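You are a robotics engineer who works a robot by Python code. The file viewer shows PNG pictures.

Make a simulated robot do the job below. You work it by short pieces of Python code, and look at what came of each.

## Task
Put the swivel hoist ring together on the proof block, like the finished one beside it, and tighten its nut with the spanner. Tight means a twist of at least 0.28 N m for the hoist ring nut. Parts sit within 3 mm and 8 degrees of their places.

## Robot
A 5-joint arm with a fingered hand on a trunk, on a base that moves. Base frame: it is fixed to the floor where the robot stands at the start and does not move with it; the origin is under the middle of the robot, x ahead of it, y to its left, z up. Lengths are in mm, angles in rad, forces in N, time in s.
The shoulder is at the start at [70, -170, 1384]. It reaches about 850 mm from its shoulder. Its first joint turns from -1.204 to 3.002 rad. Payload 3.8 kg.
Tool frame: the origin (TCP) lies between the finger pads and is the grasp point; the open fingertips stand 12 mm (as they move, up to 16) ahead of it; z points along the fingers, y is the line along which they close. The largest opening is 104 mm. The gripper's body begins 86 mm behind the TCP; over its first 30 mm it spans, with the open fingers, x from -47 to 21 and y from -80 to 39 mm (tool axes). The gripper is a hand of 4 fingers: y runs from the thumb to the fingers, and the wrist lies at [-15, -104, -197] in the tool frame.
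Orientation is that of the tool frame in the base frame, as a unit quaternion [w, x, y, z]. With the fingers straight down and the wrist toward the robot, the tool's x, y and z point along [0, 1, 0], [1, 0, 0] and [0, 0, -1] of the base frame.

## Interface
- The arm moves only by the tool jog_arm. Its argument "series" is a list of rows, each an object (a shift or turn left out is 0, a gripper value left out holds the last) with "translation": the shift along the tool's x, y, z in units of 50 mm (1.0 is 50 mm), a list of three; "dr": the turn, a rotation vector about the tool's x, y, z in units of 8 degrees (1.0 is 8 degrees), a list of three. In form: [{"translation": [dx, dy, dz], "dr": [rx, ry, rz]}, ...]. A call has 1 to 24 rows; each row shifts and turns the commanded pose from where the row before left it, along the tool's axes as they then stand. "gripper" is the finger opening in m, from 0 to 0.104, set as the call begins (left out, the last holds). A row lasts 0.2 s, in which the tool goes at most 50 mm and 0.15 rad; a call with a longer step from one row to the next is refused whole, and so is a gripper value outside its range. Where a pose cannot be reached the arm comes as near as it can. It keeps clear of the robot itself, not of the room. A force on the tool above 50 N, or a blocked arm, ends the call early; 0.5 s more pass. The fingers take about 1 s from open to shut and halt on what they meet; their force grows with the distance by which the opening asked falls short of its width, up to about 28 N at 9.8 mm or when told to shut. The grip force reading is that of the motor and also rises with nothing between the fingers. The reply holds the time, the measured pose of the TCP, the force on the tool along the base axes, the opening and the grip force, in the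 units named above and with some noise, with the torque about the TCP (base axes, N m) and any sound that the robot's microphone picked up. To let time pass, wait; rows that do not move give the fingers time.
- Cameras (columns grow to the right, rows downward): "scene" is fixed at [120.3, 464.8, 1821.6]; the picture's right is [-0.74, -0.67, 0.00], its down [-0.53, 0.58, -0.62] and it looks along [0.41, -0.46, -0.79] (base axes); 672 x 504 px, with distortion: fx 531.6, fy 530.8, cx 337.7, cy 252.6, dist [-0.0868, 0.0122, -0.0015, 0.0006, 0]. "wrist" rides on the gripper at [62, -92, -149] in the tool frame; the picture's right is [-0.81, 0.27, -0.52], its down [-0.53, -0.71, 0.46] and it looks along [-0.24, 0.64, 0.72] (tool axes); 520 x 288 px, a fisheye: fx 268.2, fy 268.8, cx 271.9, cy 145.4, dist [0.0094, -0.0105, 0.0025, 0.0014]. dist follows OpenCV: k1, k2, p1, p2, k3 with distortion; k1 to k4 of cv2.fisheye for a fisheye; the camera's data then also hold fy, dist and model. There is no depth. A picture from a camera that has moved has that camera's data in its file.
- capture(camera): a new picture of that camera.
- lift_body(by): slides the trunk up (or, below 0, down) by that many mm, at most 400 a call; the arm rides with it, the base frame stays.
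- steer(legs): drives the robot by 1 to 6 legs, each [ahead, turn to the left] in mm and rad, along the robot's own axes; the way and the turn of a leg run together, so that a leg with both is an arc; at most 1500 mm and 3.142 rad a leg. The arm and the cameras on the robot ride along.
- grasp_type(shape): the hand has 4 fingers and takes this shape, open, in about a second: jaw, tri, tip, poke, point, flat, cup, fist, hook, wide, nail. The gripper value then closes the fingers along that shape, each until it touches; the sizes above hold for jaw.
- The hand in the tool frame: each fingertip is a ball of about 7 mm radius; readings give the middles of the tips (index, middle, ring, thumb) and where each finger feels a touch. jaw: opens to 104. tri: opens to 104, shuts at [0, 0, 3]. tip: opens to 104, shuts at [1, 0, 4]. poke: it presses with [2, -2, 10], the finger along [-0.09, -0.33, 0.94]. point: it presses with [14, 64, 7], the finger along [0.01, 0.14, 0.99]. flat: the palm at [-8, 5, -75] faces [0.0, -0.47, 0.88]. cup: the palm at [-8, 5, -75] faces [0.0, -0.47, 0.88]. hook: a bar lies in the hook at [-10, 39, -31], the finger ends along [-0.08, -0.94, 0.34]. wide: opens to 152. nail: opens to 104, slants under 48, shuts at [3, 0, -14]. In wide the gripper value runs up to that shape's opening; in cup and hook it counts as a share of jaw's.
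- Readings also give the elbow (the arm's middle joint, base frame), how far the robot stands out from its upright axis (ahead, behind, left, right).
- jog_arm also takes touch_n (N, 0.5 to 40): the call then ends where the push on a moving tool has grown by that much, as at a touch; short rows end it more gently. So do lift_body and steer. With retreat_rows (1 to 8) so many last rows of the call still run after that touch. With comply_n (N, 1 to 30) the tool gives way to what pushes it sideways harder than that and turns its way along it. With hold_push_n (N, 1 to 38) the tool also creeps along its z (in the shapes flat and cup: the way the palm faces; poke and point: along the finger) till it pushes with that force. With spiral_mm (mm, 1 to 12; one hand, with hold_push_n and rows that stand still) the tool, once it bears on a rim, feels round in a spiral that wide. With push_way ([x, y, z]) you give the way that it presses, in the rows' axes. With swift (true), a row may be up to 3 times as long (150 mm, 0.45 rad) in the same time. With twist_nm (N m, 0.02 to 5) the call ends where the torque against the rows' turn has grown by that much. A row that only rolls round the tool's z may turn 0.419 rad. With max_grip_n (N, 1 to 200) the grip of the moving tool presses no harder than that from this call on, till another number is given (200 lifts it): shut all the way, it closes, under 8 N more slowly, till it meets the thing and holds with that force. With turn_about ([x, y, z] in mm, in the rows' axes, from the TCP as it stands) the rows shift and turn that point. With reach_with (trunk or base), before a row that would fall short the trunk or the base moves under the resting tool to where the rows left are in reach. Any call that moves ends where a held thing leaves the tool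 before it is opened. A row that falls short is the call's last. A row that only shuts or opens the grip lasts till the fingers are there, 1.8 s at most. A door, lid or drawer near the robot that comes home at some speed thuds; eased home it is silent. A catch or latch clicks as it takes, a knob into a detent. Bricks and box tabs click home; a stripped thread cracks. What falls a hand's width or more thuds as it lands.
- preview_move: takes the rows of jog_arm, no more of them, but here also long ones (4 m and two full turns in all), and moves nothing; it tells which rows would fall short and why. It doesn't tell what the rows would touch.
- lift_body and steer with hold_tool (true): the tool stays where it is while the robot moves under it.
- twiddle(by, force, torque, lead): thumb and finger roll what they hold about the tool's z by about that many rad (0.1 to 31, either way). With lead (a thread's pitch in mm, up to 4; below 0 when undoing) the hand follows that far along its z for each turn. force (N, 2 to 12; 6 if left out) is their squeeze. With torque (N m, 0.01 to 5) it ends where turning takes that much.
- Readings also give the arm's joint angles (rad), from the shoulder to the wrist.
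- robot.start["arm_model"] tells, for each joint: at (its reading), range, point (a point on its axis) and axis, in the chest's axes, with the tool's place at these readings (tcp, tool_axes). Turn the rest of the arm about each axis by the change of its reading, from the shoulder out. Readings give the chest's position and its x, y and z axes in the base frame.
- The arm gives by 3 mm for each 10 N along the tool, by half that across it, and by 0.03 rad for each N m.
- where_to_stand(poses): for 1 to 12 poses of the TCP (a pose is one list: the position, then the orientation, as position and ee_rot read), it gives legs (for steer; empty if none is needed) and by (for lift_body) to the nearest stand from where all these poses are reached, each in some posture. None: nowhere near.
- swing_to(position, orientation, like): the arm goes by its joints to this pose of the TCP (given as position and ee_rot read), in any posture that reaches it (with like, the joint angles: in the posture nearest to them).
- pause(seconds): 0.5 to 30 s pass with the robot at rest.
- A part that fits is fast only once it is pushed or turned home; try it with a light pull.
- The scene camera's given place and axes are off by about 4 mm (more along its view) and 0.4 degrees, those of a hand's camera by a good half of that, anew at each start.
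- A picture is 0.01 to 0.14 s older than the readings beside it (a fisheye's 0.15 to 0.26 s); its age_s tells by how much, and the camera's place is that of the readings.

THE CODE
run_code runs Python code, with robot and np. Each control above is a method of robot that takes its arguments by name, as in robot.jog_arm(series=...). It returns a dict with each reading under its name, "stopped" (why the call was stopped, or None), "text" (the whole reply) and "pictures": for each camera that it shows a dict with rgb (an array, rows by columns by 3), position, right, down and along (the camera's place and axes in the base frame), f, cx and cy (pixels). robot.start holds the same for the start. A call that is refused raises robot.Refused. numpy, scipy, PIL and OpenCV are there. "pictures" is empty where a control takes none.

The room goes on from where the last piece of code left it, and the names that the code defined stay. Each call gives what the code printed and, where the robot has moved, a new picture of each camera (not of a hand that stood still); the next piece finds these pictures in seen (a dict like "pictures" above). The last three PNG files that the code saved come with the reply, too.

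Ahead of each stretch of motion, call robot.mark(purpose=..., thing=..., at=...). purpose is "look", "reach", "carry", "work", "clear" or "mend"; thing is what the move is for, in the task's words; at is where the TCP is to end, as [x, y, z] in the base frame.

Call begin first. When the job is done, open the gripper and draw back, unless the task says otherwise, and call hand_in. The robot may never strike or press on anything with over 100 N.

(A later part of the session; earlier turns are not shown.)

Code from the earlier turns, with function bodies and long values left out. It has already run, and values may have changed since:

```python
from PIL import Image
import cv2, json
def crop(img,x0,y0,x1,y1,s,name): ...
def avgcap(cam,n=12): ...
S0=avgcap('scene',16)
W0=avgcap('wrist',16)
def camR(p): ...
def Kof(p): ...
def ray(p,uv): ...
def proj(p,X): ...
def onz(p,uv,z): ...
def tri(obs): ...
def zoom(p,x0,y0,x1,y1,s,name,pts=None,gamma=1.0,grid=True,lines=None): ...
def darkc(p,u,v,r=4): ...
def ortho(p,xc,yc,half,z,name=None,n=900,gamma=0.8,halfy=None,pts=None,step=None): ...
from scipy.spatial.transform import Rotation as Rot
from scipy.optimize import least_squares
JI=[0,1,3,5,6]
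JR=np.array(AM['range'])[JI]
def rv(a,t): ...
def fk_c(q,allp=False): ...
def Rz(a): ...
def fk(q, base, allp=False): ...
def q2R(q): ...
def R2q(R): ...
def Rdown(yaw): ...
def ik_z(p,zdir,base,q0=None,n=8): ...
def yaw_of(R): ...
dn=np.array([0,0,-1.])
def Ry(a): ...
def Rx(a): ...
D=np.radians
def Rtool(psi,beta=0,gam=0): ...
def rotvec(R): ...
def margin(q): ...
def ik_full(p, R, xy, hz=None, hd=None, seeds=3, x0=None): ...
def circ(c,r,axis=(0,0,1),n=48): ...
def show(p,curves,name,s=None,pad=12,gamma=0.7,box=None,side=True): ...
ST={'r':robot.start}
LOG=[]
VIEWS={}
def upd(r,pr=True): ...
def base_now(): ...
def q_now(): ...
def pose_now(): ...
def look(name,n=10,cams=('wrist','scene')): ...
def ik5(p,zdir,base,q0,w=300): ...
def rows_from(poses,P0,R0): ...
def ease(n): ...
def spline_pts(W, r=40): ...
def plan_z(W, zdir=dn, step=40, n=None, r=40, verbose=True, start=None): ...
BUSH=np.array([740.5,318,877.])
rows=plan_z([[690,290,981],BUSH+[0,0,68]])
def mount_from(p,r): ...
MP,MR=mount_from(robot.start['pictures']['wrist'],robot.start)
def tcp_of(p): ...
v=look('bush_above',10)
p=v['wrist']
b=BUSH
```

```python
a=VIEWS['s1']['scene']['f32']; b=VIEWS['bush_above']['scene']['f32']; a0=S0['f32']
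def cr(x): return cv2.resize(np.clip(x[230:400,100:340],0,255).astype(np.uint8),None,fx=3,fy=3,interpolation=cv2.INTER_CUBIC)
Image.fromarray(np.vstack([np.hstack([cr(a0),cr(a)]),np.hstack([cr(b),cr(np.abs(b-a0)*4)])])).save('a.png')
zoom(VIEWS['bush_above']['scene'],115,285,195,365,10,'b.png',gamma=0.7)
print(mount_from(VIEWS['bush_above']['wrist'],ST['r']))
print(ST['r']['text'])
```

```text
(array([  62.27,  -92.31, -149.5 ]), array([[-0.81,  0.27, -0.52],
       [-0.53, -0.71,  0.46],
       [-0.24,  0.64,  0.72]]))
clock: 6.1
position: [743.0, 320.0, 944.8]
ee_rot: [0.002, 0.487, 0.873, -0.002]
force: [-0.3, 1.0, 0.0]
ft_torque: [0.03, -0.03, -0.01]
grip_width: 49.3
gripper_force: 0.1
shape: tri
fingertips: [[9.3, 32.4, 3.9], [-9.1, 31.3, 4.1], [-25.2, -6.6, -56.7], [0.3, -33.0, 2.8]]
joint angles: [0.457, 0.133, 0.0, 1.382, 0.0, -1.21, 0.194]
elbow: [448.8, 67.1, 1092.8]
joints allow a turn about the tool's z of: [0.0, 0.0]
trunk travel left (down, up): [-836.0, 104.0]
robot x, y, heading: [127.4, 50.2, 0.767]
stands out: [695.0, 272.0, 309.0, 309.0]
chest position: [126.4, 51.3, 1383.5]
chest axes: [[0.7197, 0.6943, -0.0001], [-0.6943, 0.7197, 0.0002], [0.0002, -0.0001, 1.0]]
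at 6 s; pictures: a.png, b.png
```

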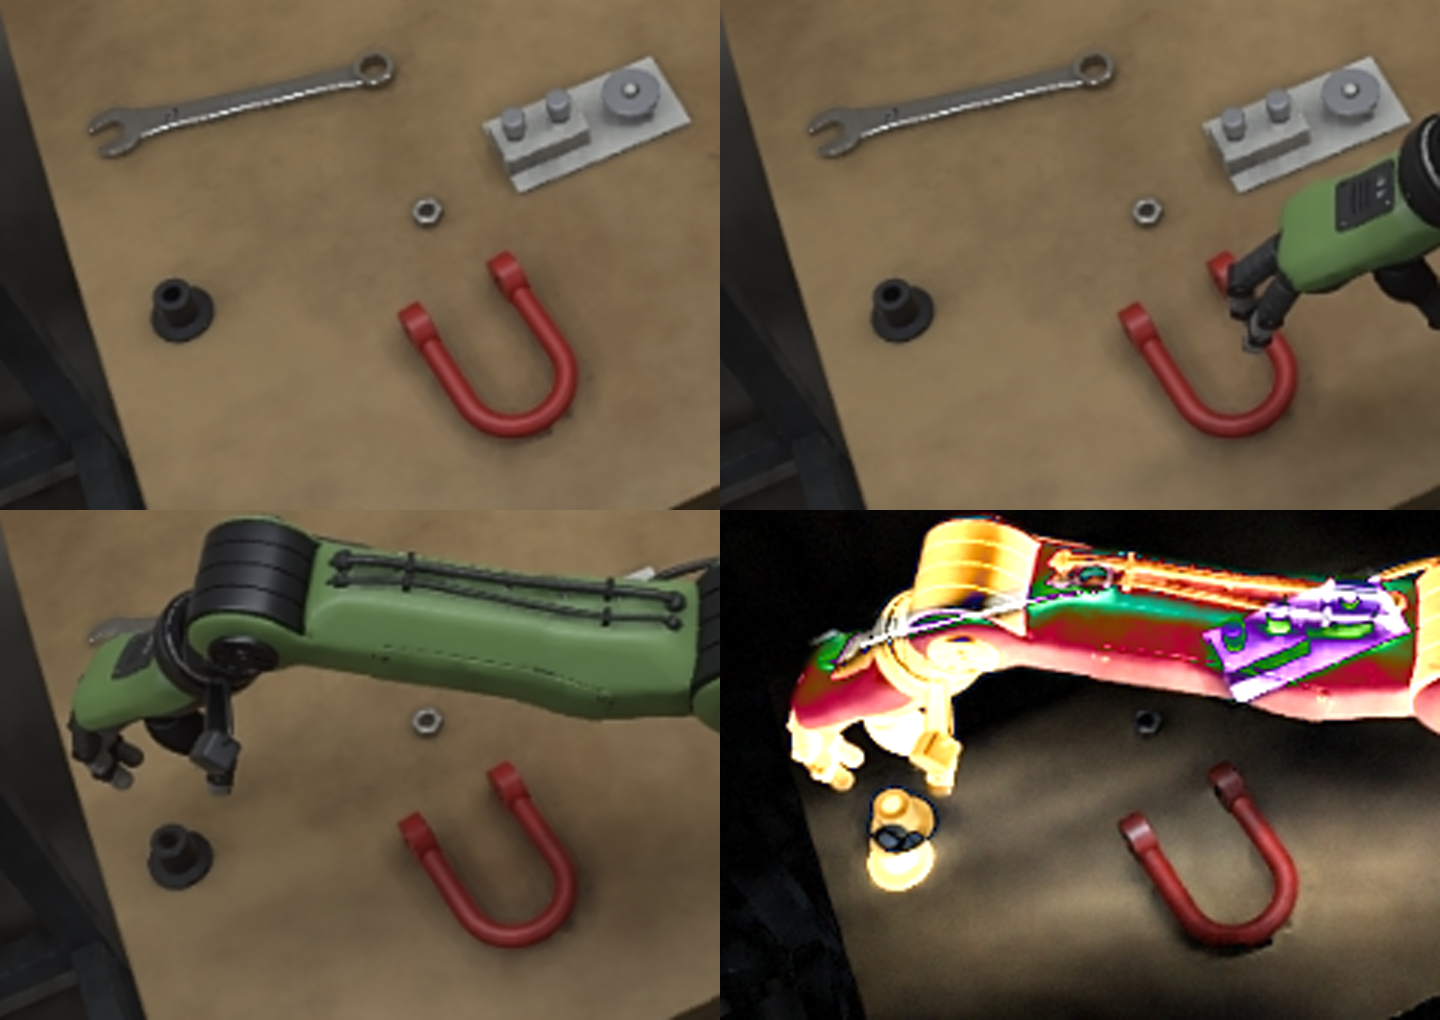

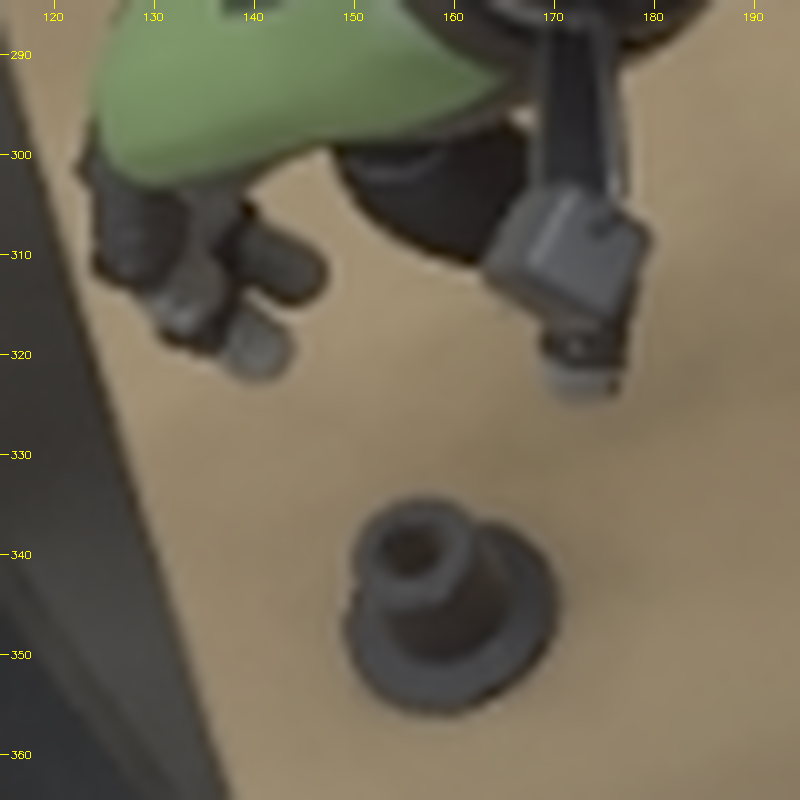

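```python
from scipy.ndimage import map_coordinates, gaussian_filter
def edge_meas(p,X,Xt,rng=2.0,sig=0.5):
    # X: 3D points, Xt: points a little along the curve. returns image points of the best colour edge, normals, strengths
    key='g%.1f'%sig
    if key not in p: p[key]=gaussian_filter(p['f32'],(sig,sig,0))
    im=p[key]; uv=proj(p,X); t=proj(p,Xt)-uv; t/=np.linalg.norm(t,axis=1,keepdims=True)+1e-12; nrm=np.c_[-t[:,1],t[:,0]]
    ss=np.arange(-rng-0.5,rng+0.51,0.125); G=uv[:,None,:]+ss[None,:,None]*nrm[:,None,:]
    V=np.stack([map_coordinates(im[...,c],[G[...,1],G[...,0]],order=3,mode='nearest') for c in range(3)],-1)
    g=np.linalg.norm(V[:,8:]-V[:,:-8],axis=2); s2=ss[4:-4]
    k=g.argmax(1); st=g[np.arange(len(k)),k]; ok=(k>0)&(k<len(s2)-1)
    H,W=im.shape[:2]; ok&=(uv[:,0]>2)&(uv[:,0]<W-3)&(uv[:,1]>2)&(uv[:,1]<H-3)
    return uv+s2[k][:,None]*nrm,nrm,st*ok
def arc(c,r,a0=0,a1=360,n=None,R=np.eye(3)):
    n=n or max(6,int(abs(a1-a0)/8)); t=D(np.linspace(a0,a1,n,endpoint=(abs(a1-a0)<360)))
    f=lambda t:np.array(c)+r*(np.outer(np.cos(t),R[:,0])+np.outer(np.sin(t),R[:,1]))
    return f(t),f(t+0.01)
def seg(a,b,n=8):
    a=np.array(a,float);b=np.array(b,float); X=a+np.linspace(0,1,n)[:,None]*(b-a); return X,X+(b-a)*0.01
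def camaz(p,c,R=np.eye(3)):
    d=R.T@(np.array(p['position'])-c); return np.degrees(np.arctan2(d[1],d[0]))
def sil(p,c,r,h0,h1,side,R=np.eye(3),n=6):
    d=R.T@(np.array(p['position'])-c); a=np.arctan2(d[1],d[0])+side*np.arccos(r/np.hypot(d[0],d[1]))
    e=r*(np.cos(a)*R[:,0]+np.sin(a)*R[:,1]); return seg(c+e+h0*R[:,2],c+e+h1*R[:,2],n)
def efit(model,x0,prior=None,rngs=(3,2,1.2,1.0),minst=3,pr=True):
    # model(x) -> list of (picture,(X,Xt)); prior: sigmas about x0
    x=np.array(x0,float); x00=x.copy()
    for rg in rngs:
        M=[edge_meas(p,X,Xt,rg) for p,(X,Xt) in model(x)]
        def f(y):
            out=[]
            for (p,(X,Xt)),(e,nr,st) in zip(model(y),M):
                out.append(((proj(p,X)-e)*nr).sum(1)*np.clip((st-minst)/6,0,1))
            if prior is not None: out.append((y-x00)/np.array(prior)*1.0)
            return np.concatenate(out)
        r=least_squares(f,x,loss='soft_l1',f_scale=0.3); x=r.x
    res=f(x); nz=np.abs(res)>0
    if pr: print('fit',x,'rms %.2f px'%np.sqrt(np.mean(res[nz]**2)),'n',nz.sum())
    return x
def showm(model,x,p,name,**k): show(p,[X for q,(X,Xt) in model(x) if q is p],name,**k)
def bush_edges(p,c,rf,rb,ri,h,tf=3,R=np.eye(3)):
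    az=camaz(p,c,R); z=R[:,2]
    return [(p,arc(c+h*z,ri,R=R)),(p,arc(c+h*z,rb,R=R)),(p,arc(c,rf,az-80,az+80,R=R)),(p,arc(c+tf*z,rf,az+95,az+140,R=R)),(p,arc(c+tf*z,rf,az-140,az-95,R=R)),(p,arc(c+tf*z,rb,az-75,az+75,R=R)),
            (p,sil(p,c,rb,6,h-3,1,R)),(p,sil(p,c,rb,6,h-3,-1,R))]
pw=VIEWS['bush_above']['wrist']; ps=VIEWS['bush_above']['scene']
print(tri([(pw,(234.7,196)),(ps,(155.8,339.3))]))
c0=tri([(pw,(234.7,196)),(ps,(155.8,339.3))])[0]
mw=lambda x:bush_edges(pw,np.array([x[0],x[1],877.]),x[2],x[3],x[4],x[5],x[6])
c1=onz(pw,(234.7,196),905)[0]
xw=efit(mw,[c1[0],c1[1],20.5,11.7,6,28,3],prior=[20,20,5,5,5,5,2]); showm(mw,xw,pw,'a.png',pad=8)
ms=lambda x:bush_edges(ps,np.array([x[0],x[1],877.]),x[2],x[3],x[4],x[5],x[6])
c1=onz(ps,(155.8,339.3),905)[0]
xs=efit(ms,[c1[0],c1[1],20.5,11.7,6,28,3],prior=[20,20,5,5,5,5,2],rngs=(1.5,1,1)); showm(ms,xs,ps,'b.png',pad=6)
```

```text
(array([750.32, 333.64, 875.19]), [9.247797511106496, 9.247797511106643])
fit [743.48 334.95  20.74  11.86   6.2   28.02   3.68] rms 0.31 px n 148
fit [718.77 336.5   21.34  12.03   6.24  29.5    3.96] rms 0.23 px n 150
at 6 s; pictures: a.png, b.png
```

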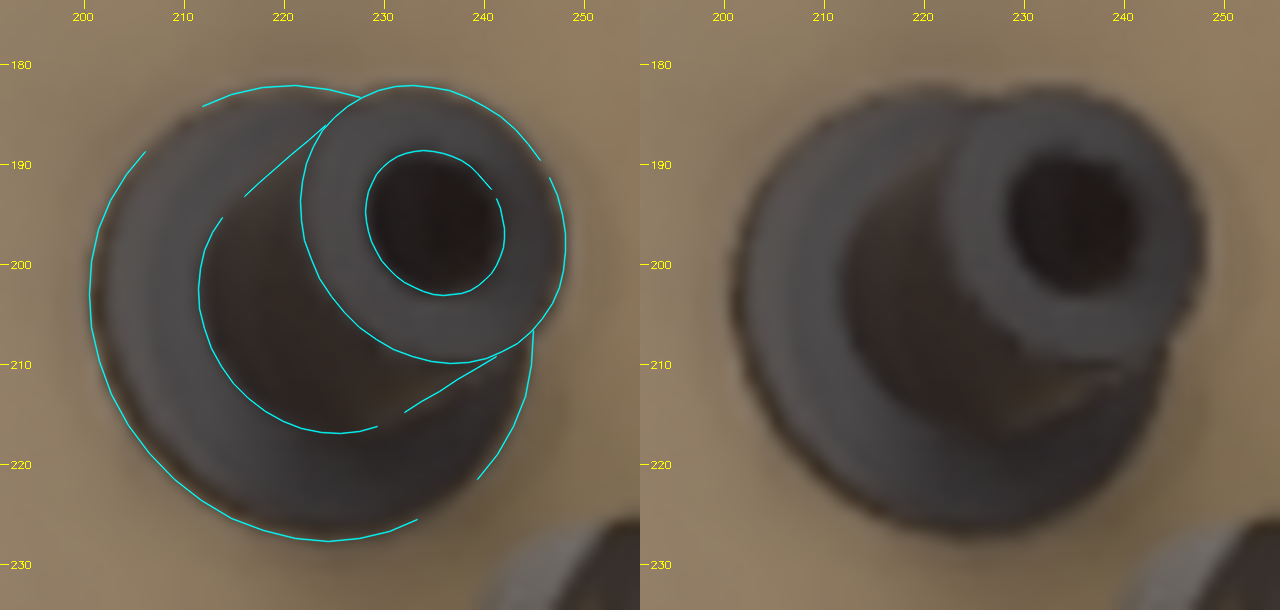

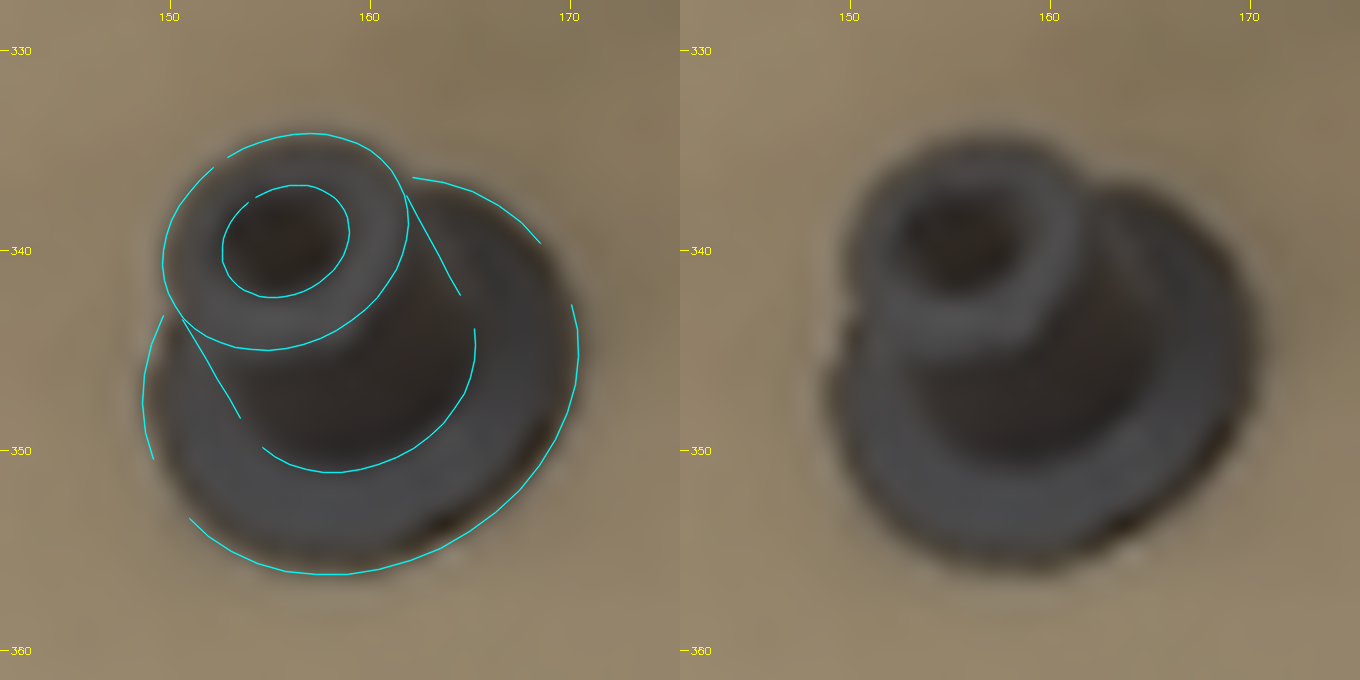

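```python
P,R=pose_now(); tips=np.array(ST['r']['fingertips'])@R.T+P
print(tips, proj(ps,tips), proj(pw,tips), 'age',pw['age_s'],ps['age_s'])
def ball(p,c,r=7): return circ(c,r,axis=np.array(p['position'])-c)
show(ps,[ball(ps,t) for t in tips[[0,1,3]]],'a.png',pad=10)
show(pw,[ball(pw,t) for t in tips[[0,1,3]]],'b.png',pad=15)
r0=robot.start; t0=np.array(r0['fingertips'])@q2R(r0['ee_rot']).T+np.array(r0['position'])
show(S0,[ball(S0,t) for t in t0],'c.png',pad=10)
```

```text
[[ 765.69  344.91  940.8 ]
 [ 774.42  328.68  940.7 ]
 [ 750.53  295.4  1001.65]
 [ 714.77  302.9   942.05]] [[133.24 319.24]
 [137.54 311.44]
 [149.73 290.59]
 [166.04 320.63]] [[269.14 157.3 ]
 [287.83 170.71]
 [354.97 194.71]
 [252.92 239.83]] age 0.187 0.106
at 6 s; pictures: a.png, b.png, c.png
```

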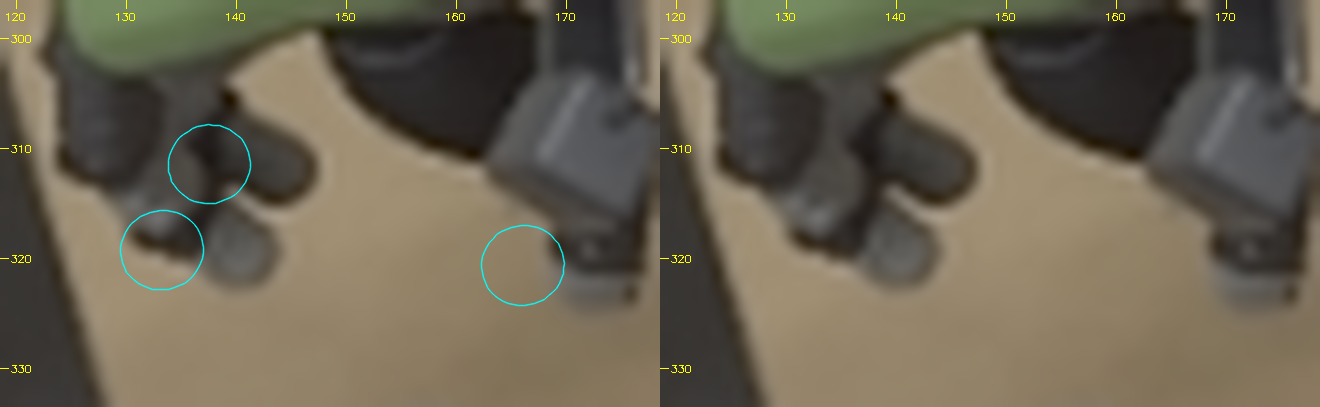

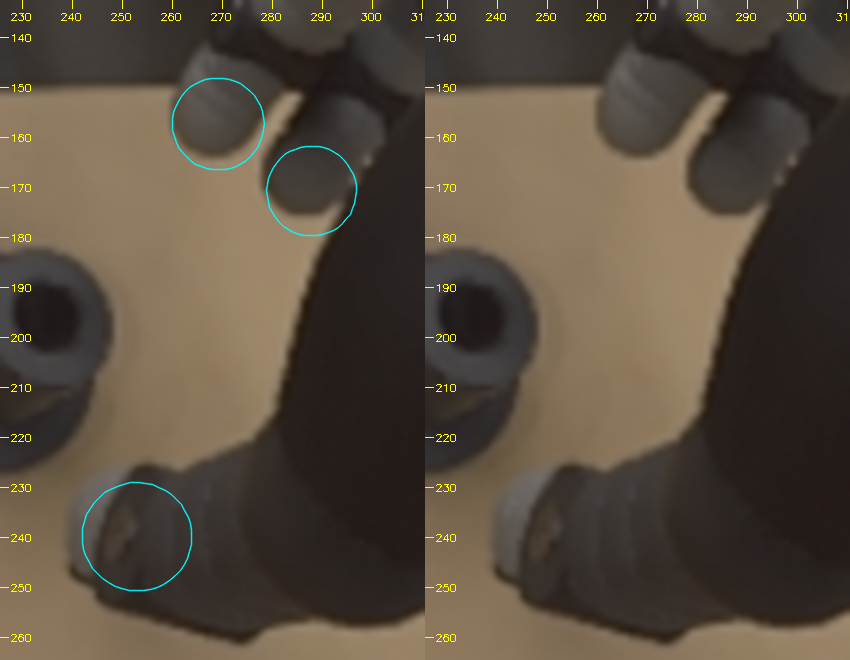

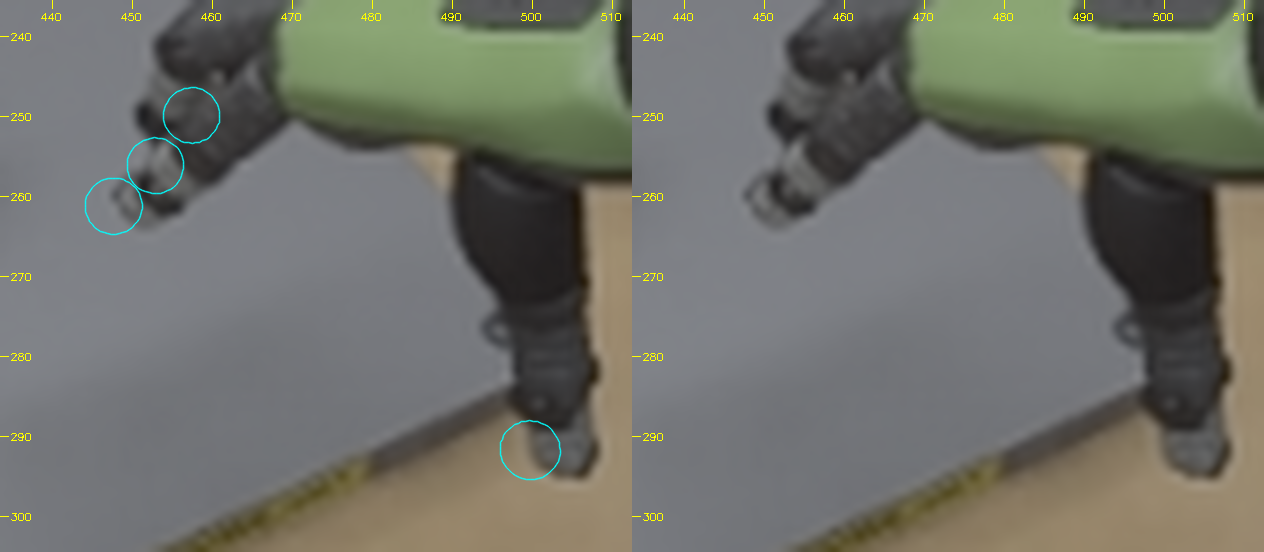

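```python
w1=VIEWS['s1']['wrist']; s1=VIEWS['s1']['scene']
zoom(w1,330,205,410,288,10,'a.png',gamma=0.7)
r1=LOG[1]; t1=np.array(r1['fingertips'])@q2R(r1['ee_rot']).T+np.array(r1['position'])
show(s1,[ball(s1,t) for t in t1[[0,1,3]]],'b.png',pad=10)
zoom(w1,210,110,330,220,8,'c.png',gamma=0.6)
```

```text
at 6 s; pictures: a.png, b.png, c.png
```

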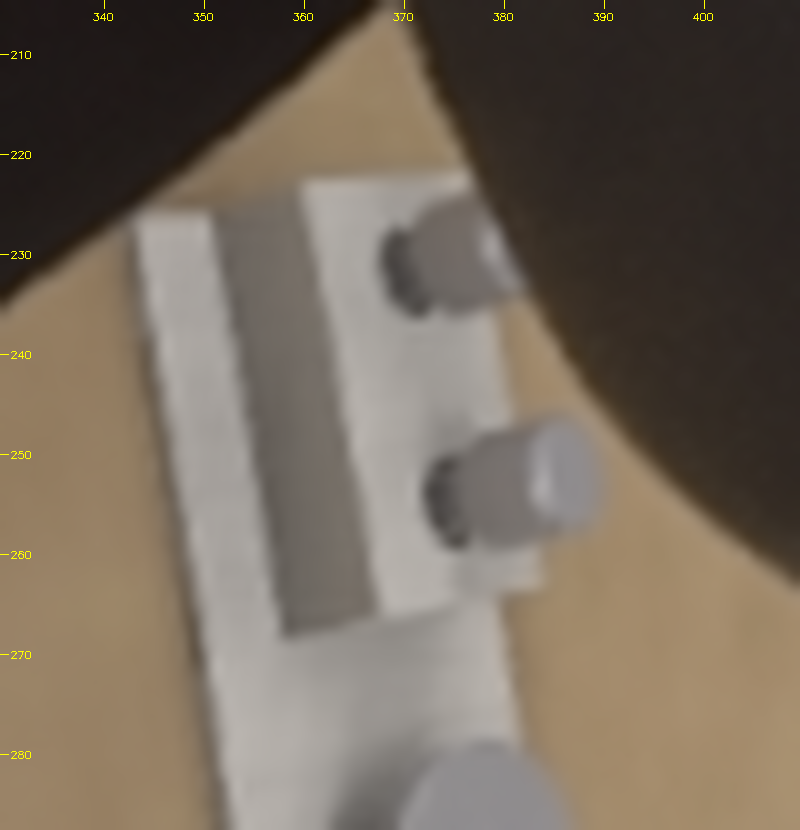

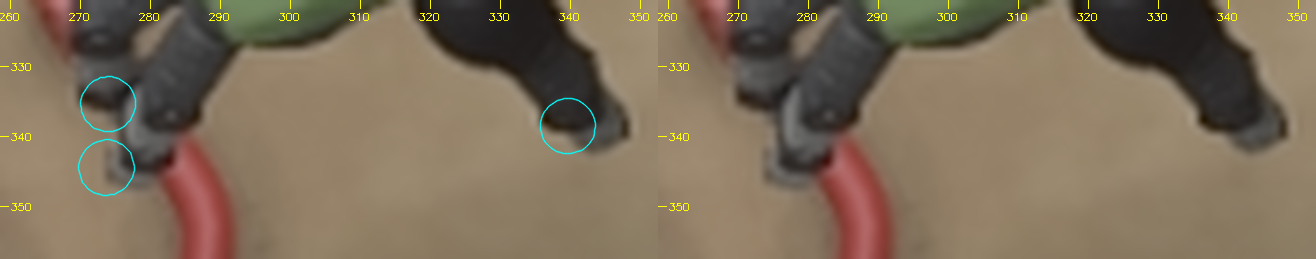

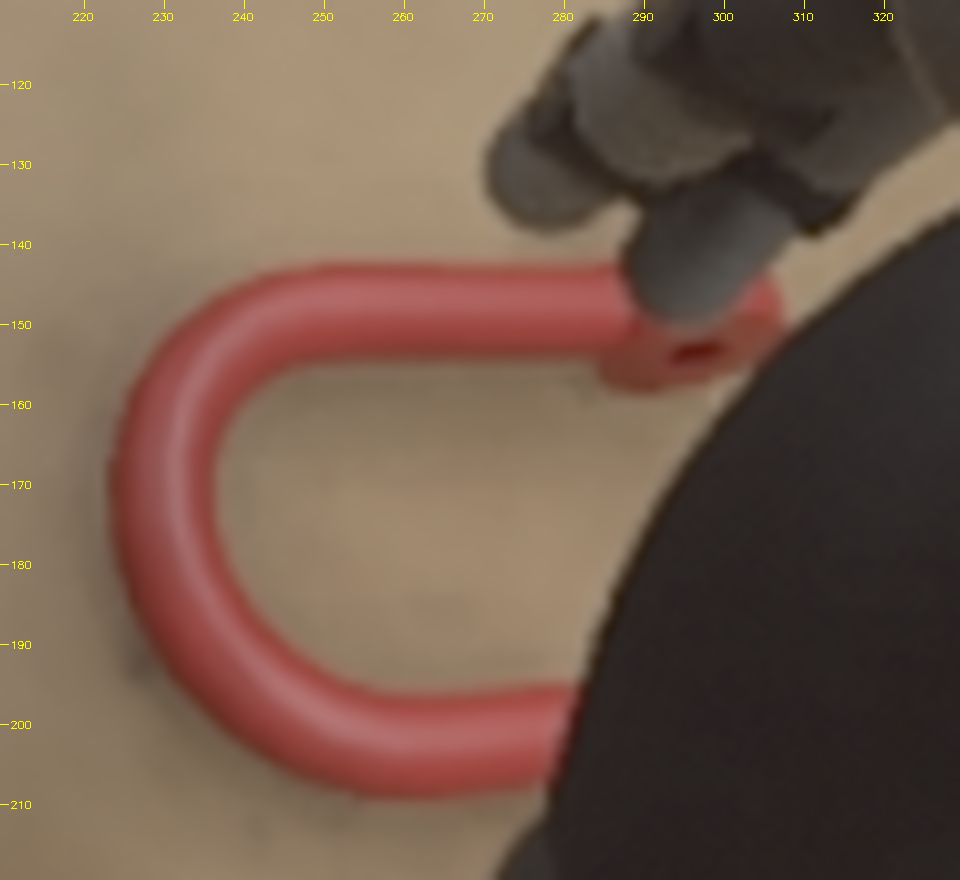

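```python
MOUNTS=[mount_from(W0,LOG[0] if False else robot.start),mount_from(w1,LOG[1]),mount_from(pw,LOG[2])]
for m in MOUNTS: print(m[0],m[1].round(4).tolist())
MP=np.array([62.3,-92.0,-149.4]); u,_,vt=np.linalg.svd(np.mean([m[1] for m in MOUNTS],0)); MR=u@vt
CAL={'s':np.zeros(6),'w':np.zeros(6)}
def cal(p,c=None):
    # picture with the corrected camera pose (shift in mm and turn in mrad, in the camera's axes)
    q=dict(p); raw=p.get('raw') or (np.array(p['position'],float),camR(p)); q['raw']=raw
    c=(CAL['w'] if p['model']=='fisheye' else CAL['s']) if c is None else c
    u,_,vt=np.linalg.svd(raw[1]); Rm=u@vt
    q['position']=raw[0]+Rm.T@c[:3]; Rn=Rot.from_rotvec(c[3:]/1000).as_matrix().T@Rm
    q['right'],q['down'],q['along']=Rn
    return q
def tcp_of(p):
    raw=p.get('raw') or (np.array(p['position'],float),camR(p))
    u,_,vt=np.linalg.svd(raw[1]); R=(u@vt).T@MR; return raw[0]-R@MP,R
def lite(p): return {k:v for k,v in p.items() if k in('position','right','down','along','f','fy','cx','cy','dist','model','raw')}
PTS={
'scrA':[(S0,(360.19,243.14)),(W0,(267.04,60.66))],
'scrB':[(S0,(411.16,316.68)),(W0,(154.16,117.53))],
'peg':[(S0,(309.5,259)),(W0,(224.3,10.3))],
'tr1':[(S0,(329.7,269.5)),(W0,(217.5,34))],
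'tr2':[(S0,(316.3,248)),(W0,(243.7,26.5))],
'pinR':[(S0,(285.5,262.8)),(w1,(386.2,252.0))],
'hb1':[(S0,(296.2,277.3)),(w1,(357.7,268.4))],
'hb2':[(S0,(295.8,272.3)),(w1,(367.5,266.3))],
'hb3':[(S0,(268.4,283.2)),(w1,(359.7,222.6))],
'tr3':[(S0,(272.8,293.8)),(w1,(343.3,225.6))],
'bush':[(ps,(155.8,339.5)),(pw,(235.0,195.8))],
'ref1':[(S0,(314.3,211)),(W0,(288.8,28.5))],
'ref2':[(S0,(361.6,200.8)),(W0,(322.7,72.3))],
'tcorner':[(S0,(171,469.3)),(w1,(175.3,23))],
}
def tipw(p,t): 
    P,R=tcp_of(p); return P+R@np.array(t)
TIPS=[(S0,tipw(W0,robot.start['fingertips'][0]),(451.2,260.4),0.8),(S0,tipw(W0,robot.start['fingertips'][3]),(504.2,291.5),0.8),
 (s1,tipw(w1,LOG[1]['fingertips'][0]),(277.6,343.6),0.8),(s1,tipw(w1,LOG[1]['fingertips'][3]),(344.3,338.3),0.8),
 (ps,tipw(pw,LOG[2]['fingertips'][0]),(140.2,319.2),0.6),(ps,tipw(pw,LOG[2]['fingertips'][1]),(144.2,311.7),0.6),(ps,tipw(pw,LOG[2]['fingertips'][3]),(172.7,320.7),0.8),
 (pw,tipw(pw,LOG[2]['fingertips'][0]),(268,155.3),1.2),(pw,tipw(pw,LOG[2]['fingertips'][1]),(286.6,166.8),1.2),(pw,tipw(pw,LOG[2]['fingertips'][3]),(250,237.5),1.5),
 (w1,tipw(w1,LOG[1]['fingertips'][0]),(278,130.8),1.2),(w1,tipw(w1,LOG[1]['fingertips'][1]),(295.3,142),1.2)]
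SAMEZ=[('scrA','scrB'),('tr1','tr2'),('tr1','tr3'),('tr1','hb1'),('hb2','hb3'),('ref1','ref2')]
EXTRA=[]
def BA(pr=True):
    names=list(PTS); X0=[tri([(cal(p),uv) for p,uv in PTS[n]])[0] for n in names]
    P_={n:[(lite(p),np.array(uv,float)) for p,uv in PTS[n]] for n in names}; T_=[(lite(p),X,np.array(uv,float),s) for p,X,uv,s in TIPS]
    def f(x,det=False):
        cs,cw=x[:6],x[6:12]; X=dict(zip(names,x[12:].reshape(-1,3))); out=[]; cache={}
        def C(p):
            k=tuple(p['raw'][0]) if 'raw' in p else tuple(p['position'])
            if k not in cache: cache[k]=cal(p,cw if p['model']=='fisheye' else cs)
            return cache[k]
        for n in names:
            e=[(proj(C(p),X[n])[0]-uv) for p,uv in P_[n]]; out+= [v/0.35 for v in e]
            if det: print(n,X[n],np.array(e).ravel())
        for p,Xt,uv,s in T_:
            e=proj(C(p),Xt)[0]-uv; out.append(e/s)
            if det: print('tip',e)
        out.append(np.array([(X[a][2]-X[b][2])/0.3 for a,b in SAMEZ]))
        for g in EXTRA: out.append(np.atleast_1d(g(X)))
        out+=[cs/[4,4,7,7,7,7],cw/[2,2,3,4,4,4]]
        return np.concatenate(out)
    r=least_squares(f,np.r_[CAL['s'],CAL['w'],np.ravel(X0)],loss='soft_l1',f_scale=1.5)
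    CAL['s']=r.x[:6];CAL['w']=r.x[6:12]
    if pr: f(r.x,True)
    sd=np.sqrt(np.diag(np.linalg.inv(r.jac.T@r.jac))); print('scene',CAL['s'],sd[:6]); print('wrist',CAL['w'],sd[6:12])
    return dict(zip(names,r.x[12:].reshape(-1,3)))
XP=BA()
```

```text
[  62.91  -91.36 -150.24] [[-0.8114, 0.2748, -0.516], [-0.532, -0.7129, 0.4568], [-0.2423, 0.6452, 0.7246]]
[  63.46  -90.24 -150.04] [[-0.8097, 0.2761, -0.5179], [-0.5342, -0.7123, 0.4553], [-0.2431, 0.6453, 0.7242]]
[  62.27  -92.31 -149.5 ] [[-0.8118, 0.2731, -0.5161], [-0.5305, -0.7143, 0.4565], [-0.244, 0.6444, 0.7247]]
scrA [ 603.23 -126.56  881.25] [ 0.08  0.    0.01 -0.08]
scrB [396.79 -49.11 881.27] [-0.18 -0.19 -0.09  0.12]
peg [656.32 -14.72 883.24] [-0.    0.04  0.03 -0.01]
tr1 [612.18 -33.29 863.88] [ 0.08  0.35  0.24 -0.17]
tr2 [678.4  -57.96 863.93] [-0.12  0.06  0.02  0.14]
pinR [676.18  37.65 903.95] [ 0.18 -0.24 -0.13 -0.14]
hb1 [652.55  31.23 863.82] [ 0.52  0.09  0.18 -0.26]
hb2 [654.65  30.3  880.16] [ 0.02  0.02  0.02 -0.01]
hb3 [678.06  91.16 880.16] [-0.04  0.05  0.02  0.03]
tr3 [660.41  97.81 863.93] [-0.3   0.03 -0.07  0.2 ]
bush [801.19 336.43 806.04] [-2.9  -0.35 -0.21  0.32]
ref1 [ 753.92 -130.87  877.97] [ 0.11 -0.32 -0.26 -0.  ]
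ref2 [ 690.67 -231.99  877.98] [-0.04  0.02  0.01  0.03]
tcorner [522.39 480.25 857.1 ] [ 0.21  0.31  0.37 -0.03]
tip [0.3  0.51]
tip [-0.74 -0.42]
tip [0.43 0.71]
tip [-0.84 -0.04]
tip [0.25 0.05]
tip [ 0.49 -0.15]
tip [ 0.12 -0.08]
tip [-0.26 -1.58]
tip [0.21 0.66]
tip [0.81 0.23]
tip [-0.59 -0.95]
tip [-0.08  0.65]
scene [  2.54   2.67  -7.56   2.9  -11.36   3.  ] [3.63 3.19 2.   2.95 3.3  1.63]
wrist [ 0.88  2.5   3.57 -3.62  0.91  1.16] [0.75 0.81 1.41 3.05 2.72 1.91]
at 6 s; pictures: none, as the robot has not moved
```

```python
ZT=860.
print(onz(cal(ps),(155.8,339.5),ZT+30),onz(cal(pw),(235.0,195.8),ZT+30), 'first place',onz(cal(S0),(156.6,327.3),ZT+30))
upd(robot.pause(seconds=0.5))
v=look('bush_above2',8)
print(v['wrist']['position'],pw['position'])
Image.fromarray(np.hstack([cv2.resize(x['rgb'][130:270,180:320],None,fx=5,fy=5,interpolation=cv2.INTER_CUBIC) for x in (pw,v['wrist'])])).save('a.png')
Image.fromarray(np.hstack([cv2.resize(x['rgb'][290:370,120:200],None,fx=8,fy=8,interpolation=cv2.INTER_CUBIC) for x in (ps,v['scene'])])).save('b.png')
```

```text
[[739.57 343.67 890.  ]] [[752.16 332.68 890.  ]] first place [[761.79 325.59 890.  ]]
t 6.6 P [742.9 319.7 944.9] yaw 31.7 z [ 0. -0. -1.] F [-0.6  0.3  0. ] T [ 0.03  0.01 -0.04] w 49.3 gf 0.1 stop None
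   q [ 0.46  0.13  1.39 -1.21  0.19] chest [ 126.3   51.3 1383.5] hd 44.0 tips [[9.3, 32.4, 3.9], [-9.1, 31.3, 4.1], [-25.2, -6.6, -56.7], [0.3, -33.0, 2.8]]
   >> mean force: [0.38, 0.13, -0.01]
[ 631.4  325.1 1094.1] [ 631.51  325.31 1094.1 ]
at 7 s; pictures: scene, wrist, a.png, b.png
```

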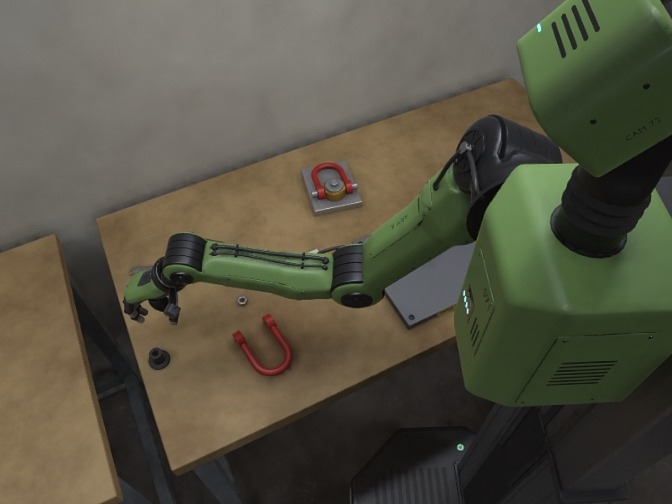

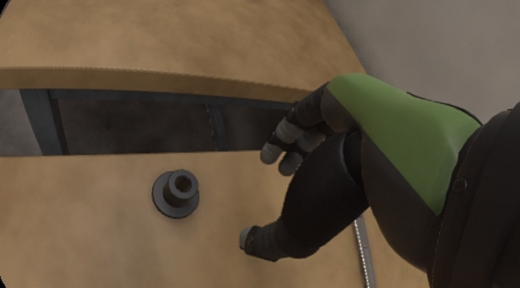

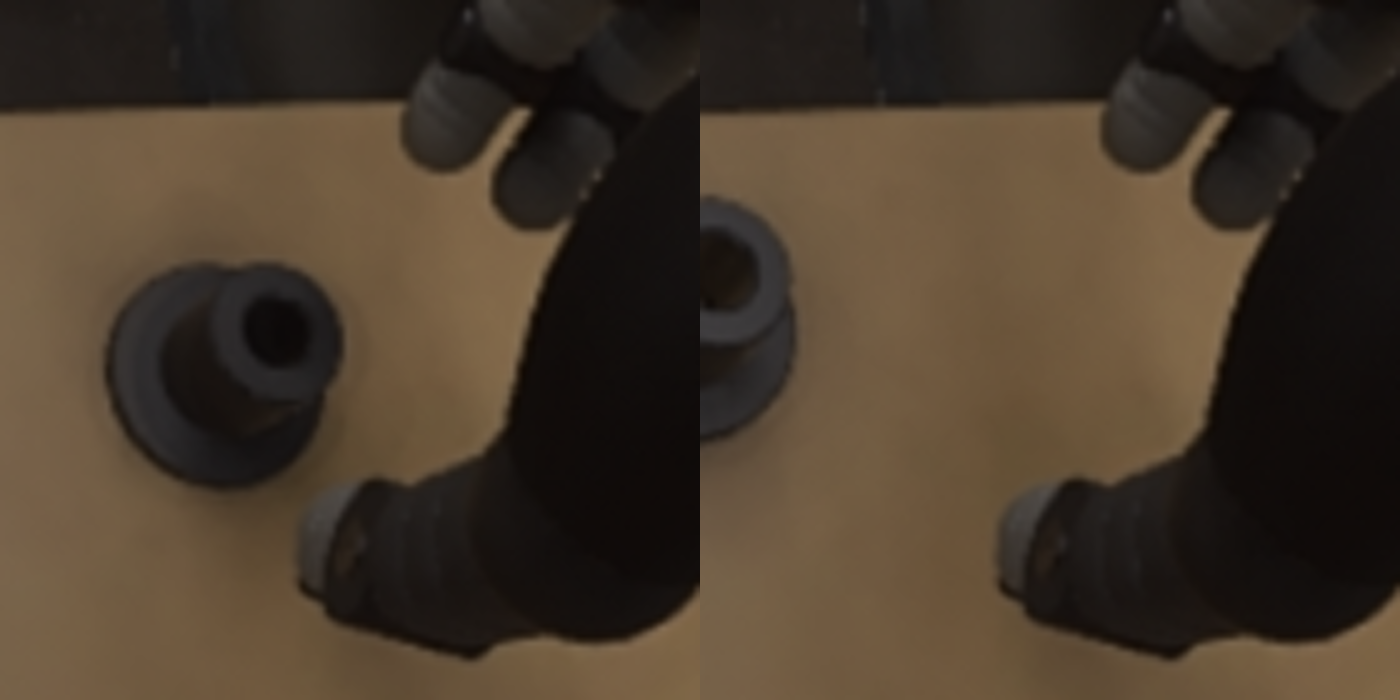

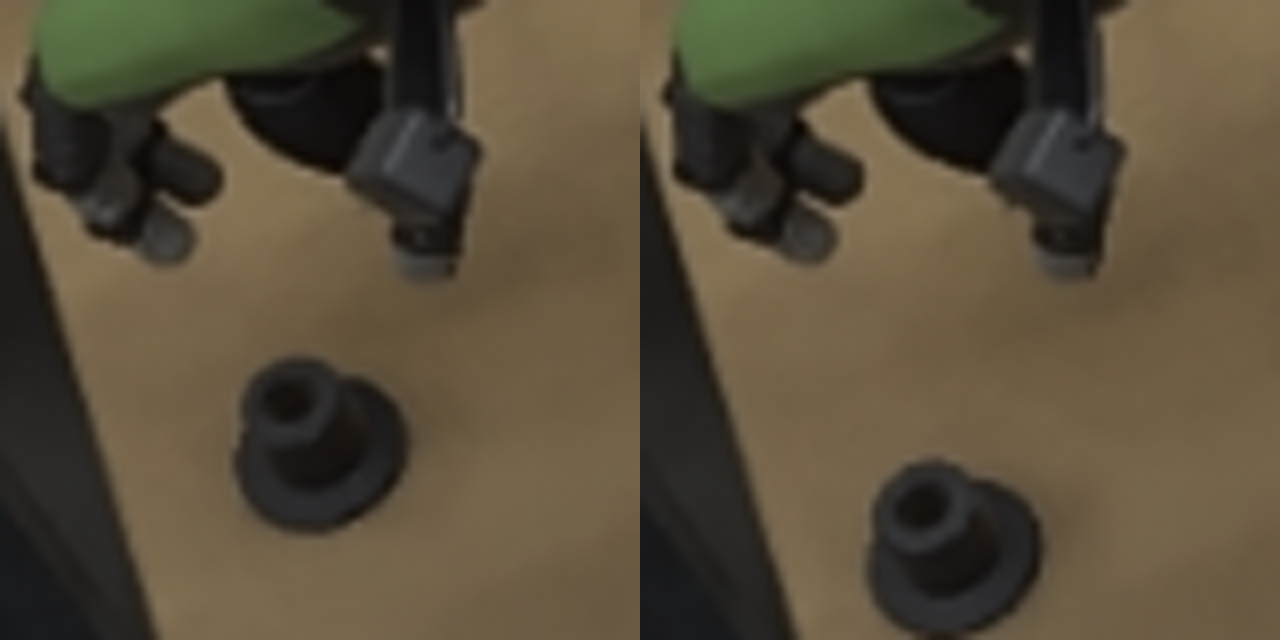

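```python
v2=look('bush_above3',8)
for c in('wrist','scene'): print(c,'max change',np.abs(gaussian_filter(v2[c]['f32']-VIEWS['bush_above2'][c]['f32'],(1,1,0))).max())
pw2=cal(v2['wrist']); ps2=cal(v2['scene'])
c1=onz(pw2,(183.5,183.7),ZT+30)[0]; c2=onz(ps2,(154.7,352.5),ZT+30)[0]; print(c1,c2)
mw=lambda x:bush_edges(pw2,np.array([x[0],x[1],ZT]),x[2],x[3],x[4],x[5],x[6])
xw=efit(mw,[c1[0],c1[1],22,12.5,6.5,30,4],prior=[20,20,5,5,5,5,2]); showm(mw,xw,pw2,'a.png',pad=8)
ms=lambda x:bush_edges(ps2,np.array([x[0],x[1],ZT]),x[2],x[3],x[4],x[5],x[6])
xs=efit(ms,[c2[0],c2[1],22,12.5,6.5,30,4],prior=[20,20,5,5,5,5,2],rngs=(1.5,1,1)); showm(ms,xs,ps2,'b.png',pad=6)
```

```text
wrist max change 0.9867406
scene max change 0.80325645
[716.83 361.97 890.  ] [717.03 362.7  890.  ]
fit [716.41 362.31  22.09  12.46   7.27  30.52   3.35] rms 0.28 px n 154
fit [716.04 362.89  21.83  12.44   6.64  30.29   4.46] rms 0.23 px n 154
at 7 s; pictures: a.png, b.png
```

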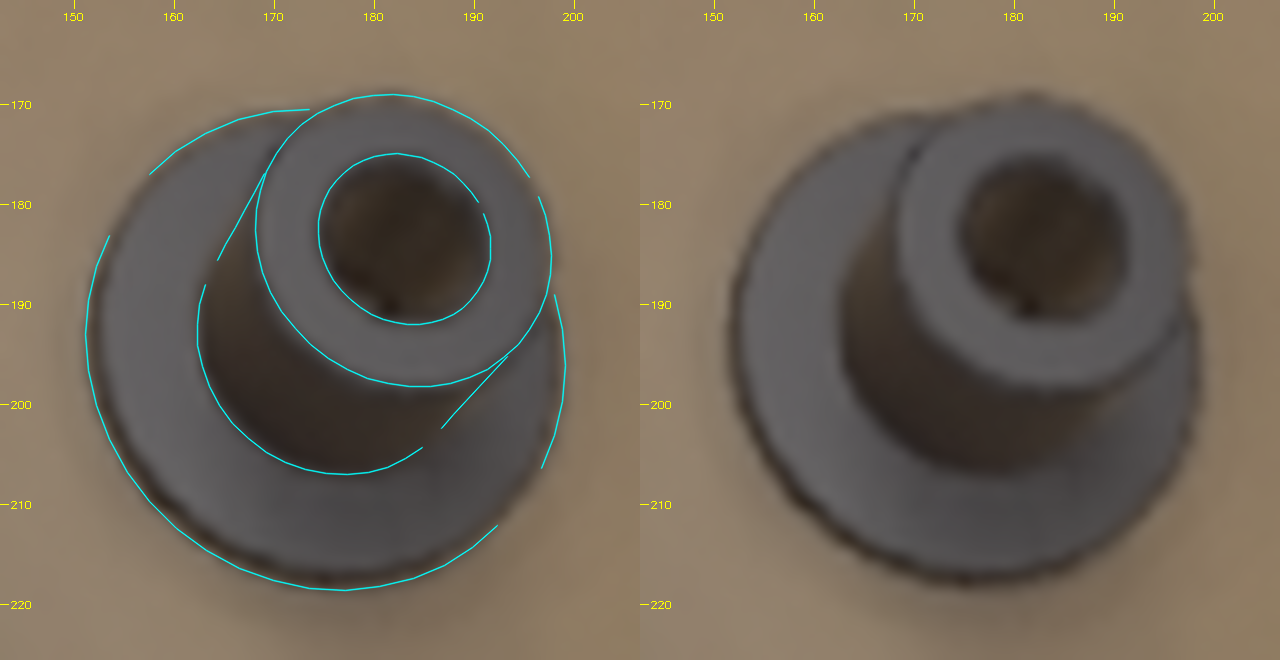

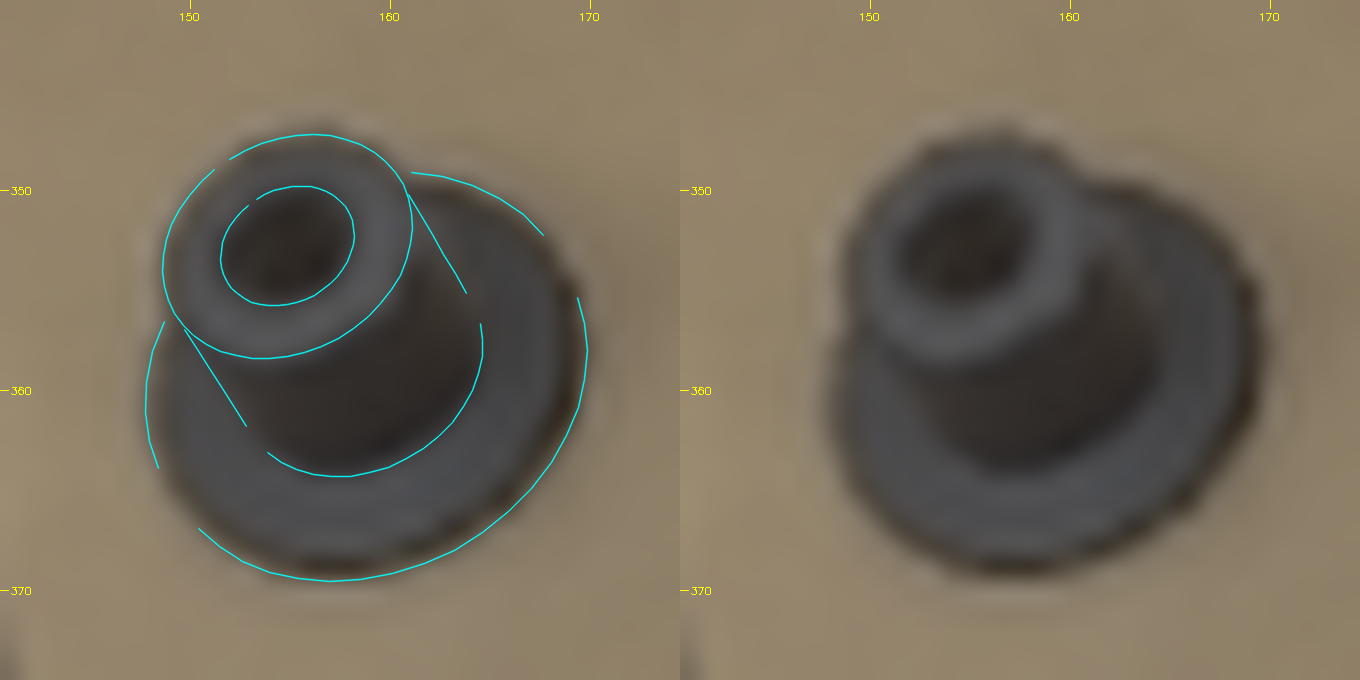

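```python
PTS['bush']=[(v2['scene'],tuple(proj(ps2,[xs[0],xs[1],ZT+xs[5]])[0])),(v2['wrist'],tuple(proj(pw2,[xw[0],xw[1],ZT+xw[5]])[0]))]
XP=BA(False); print({k:v.round(1).tolist() for k,v in XP.items()})
BUSH=np.array([XP['bush'][0],XP['bush'][1],ZT])
def jog(rows,**k):
    r=upd(robot.jog_arm(series=rows,**k))
    if 'wrist' in r.get('pictures',{}):
        m=mount_from(r['pictures']['wrist'],r); MOUNTS.append(m); print('   mount',m[0])
    return r
robot.mark(purpose='reach',thing='bushing',at=[float(BUSH[0]),float(BUSH[1]),ZT+23])
rows=plan_z([BUSH+[0,0,62],BUSH+[0,0,23]],step=22,r=25)
jog(rows,gripper=0.044)
v=look('bush_at',8); p=cal(v['wrist'])
mw=lambda x:bush_edges(p,np.array([x[0],x[1],ZT]),22,12.4,6.8,30.3,4)
showm(mw,BUSH,p,'a.png',pad=25)
```

```text
scene [-0.34  1.96 -7.59  2.27 -8.65  1.53] [3.28 3.07 1.86 2.85 2.98 1.56]
wrist [ 0.85  2.73  3.08 -1.73  1.17  0.46] [0.75 0.76 1.36 2.82 2.72 1.87]
{'scrA': [602.5, -126.0, 882.4], 'scrB': [396.2, -49.0, 882.4], 'peg': [655.3, -14.3, 884.5], 'tr1': [611.1, -32.9, 865.4], 'tr2': [677.2, -57.4, 865.4], 'pinR': [674.9, 38.4, 905.4], 'hb1': [651.5, 32.0, 865.3], 'hb2': [653.2, 31.2, 881.9], 'hb3': [676.5, 91.8, 881.9], 'tr3': [659.2, 98.3, 865.4], 'bush': [717.2, 362.8, 888.3], 'ref1': [752.3, -130.0, 879.7], 'ref2': [689.3, -230.9, 879.7], 'tcorner': [521.6, 480.0, 858.1]}
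rows 6 max step 19.3 mm 0.045 rad ik err 0.00 end q [ 0.48  0.05  1.14 -0.98  0.07] yaw 39.7
t 8.3 P [714.9 363.3 885.2] yaw 39.4 z [-0. -0. -1.] F [-0.3  0.5 -0.5] T [ 0.    0.01 -0.02] w 43.6 gf 0.1 stop None
   q [ 0.48  0.05  1.15 -0.98  0.07] chest [ 125.2   50.3 1383. ] hd 44.0 tips [[9.3, 29.0, 3.5], [-9.6, 28.6, 4.2], [-25.2, -6.6, -56.7], [-0.6, -30.5, 2.7]]
   >> joints allow a turn about the tool's z of: [0.0, 0.0]
at 8 s; pictures: scene, wrist, a.png
```

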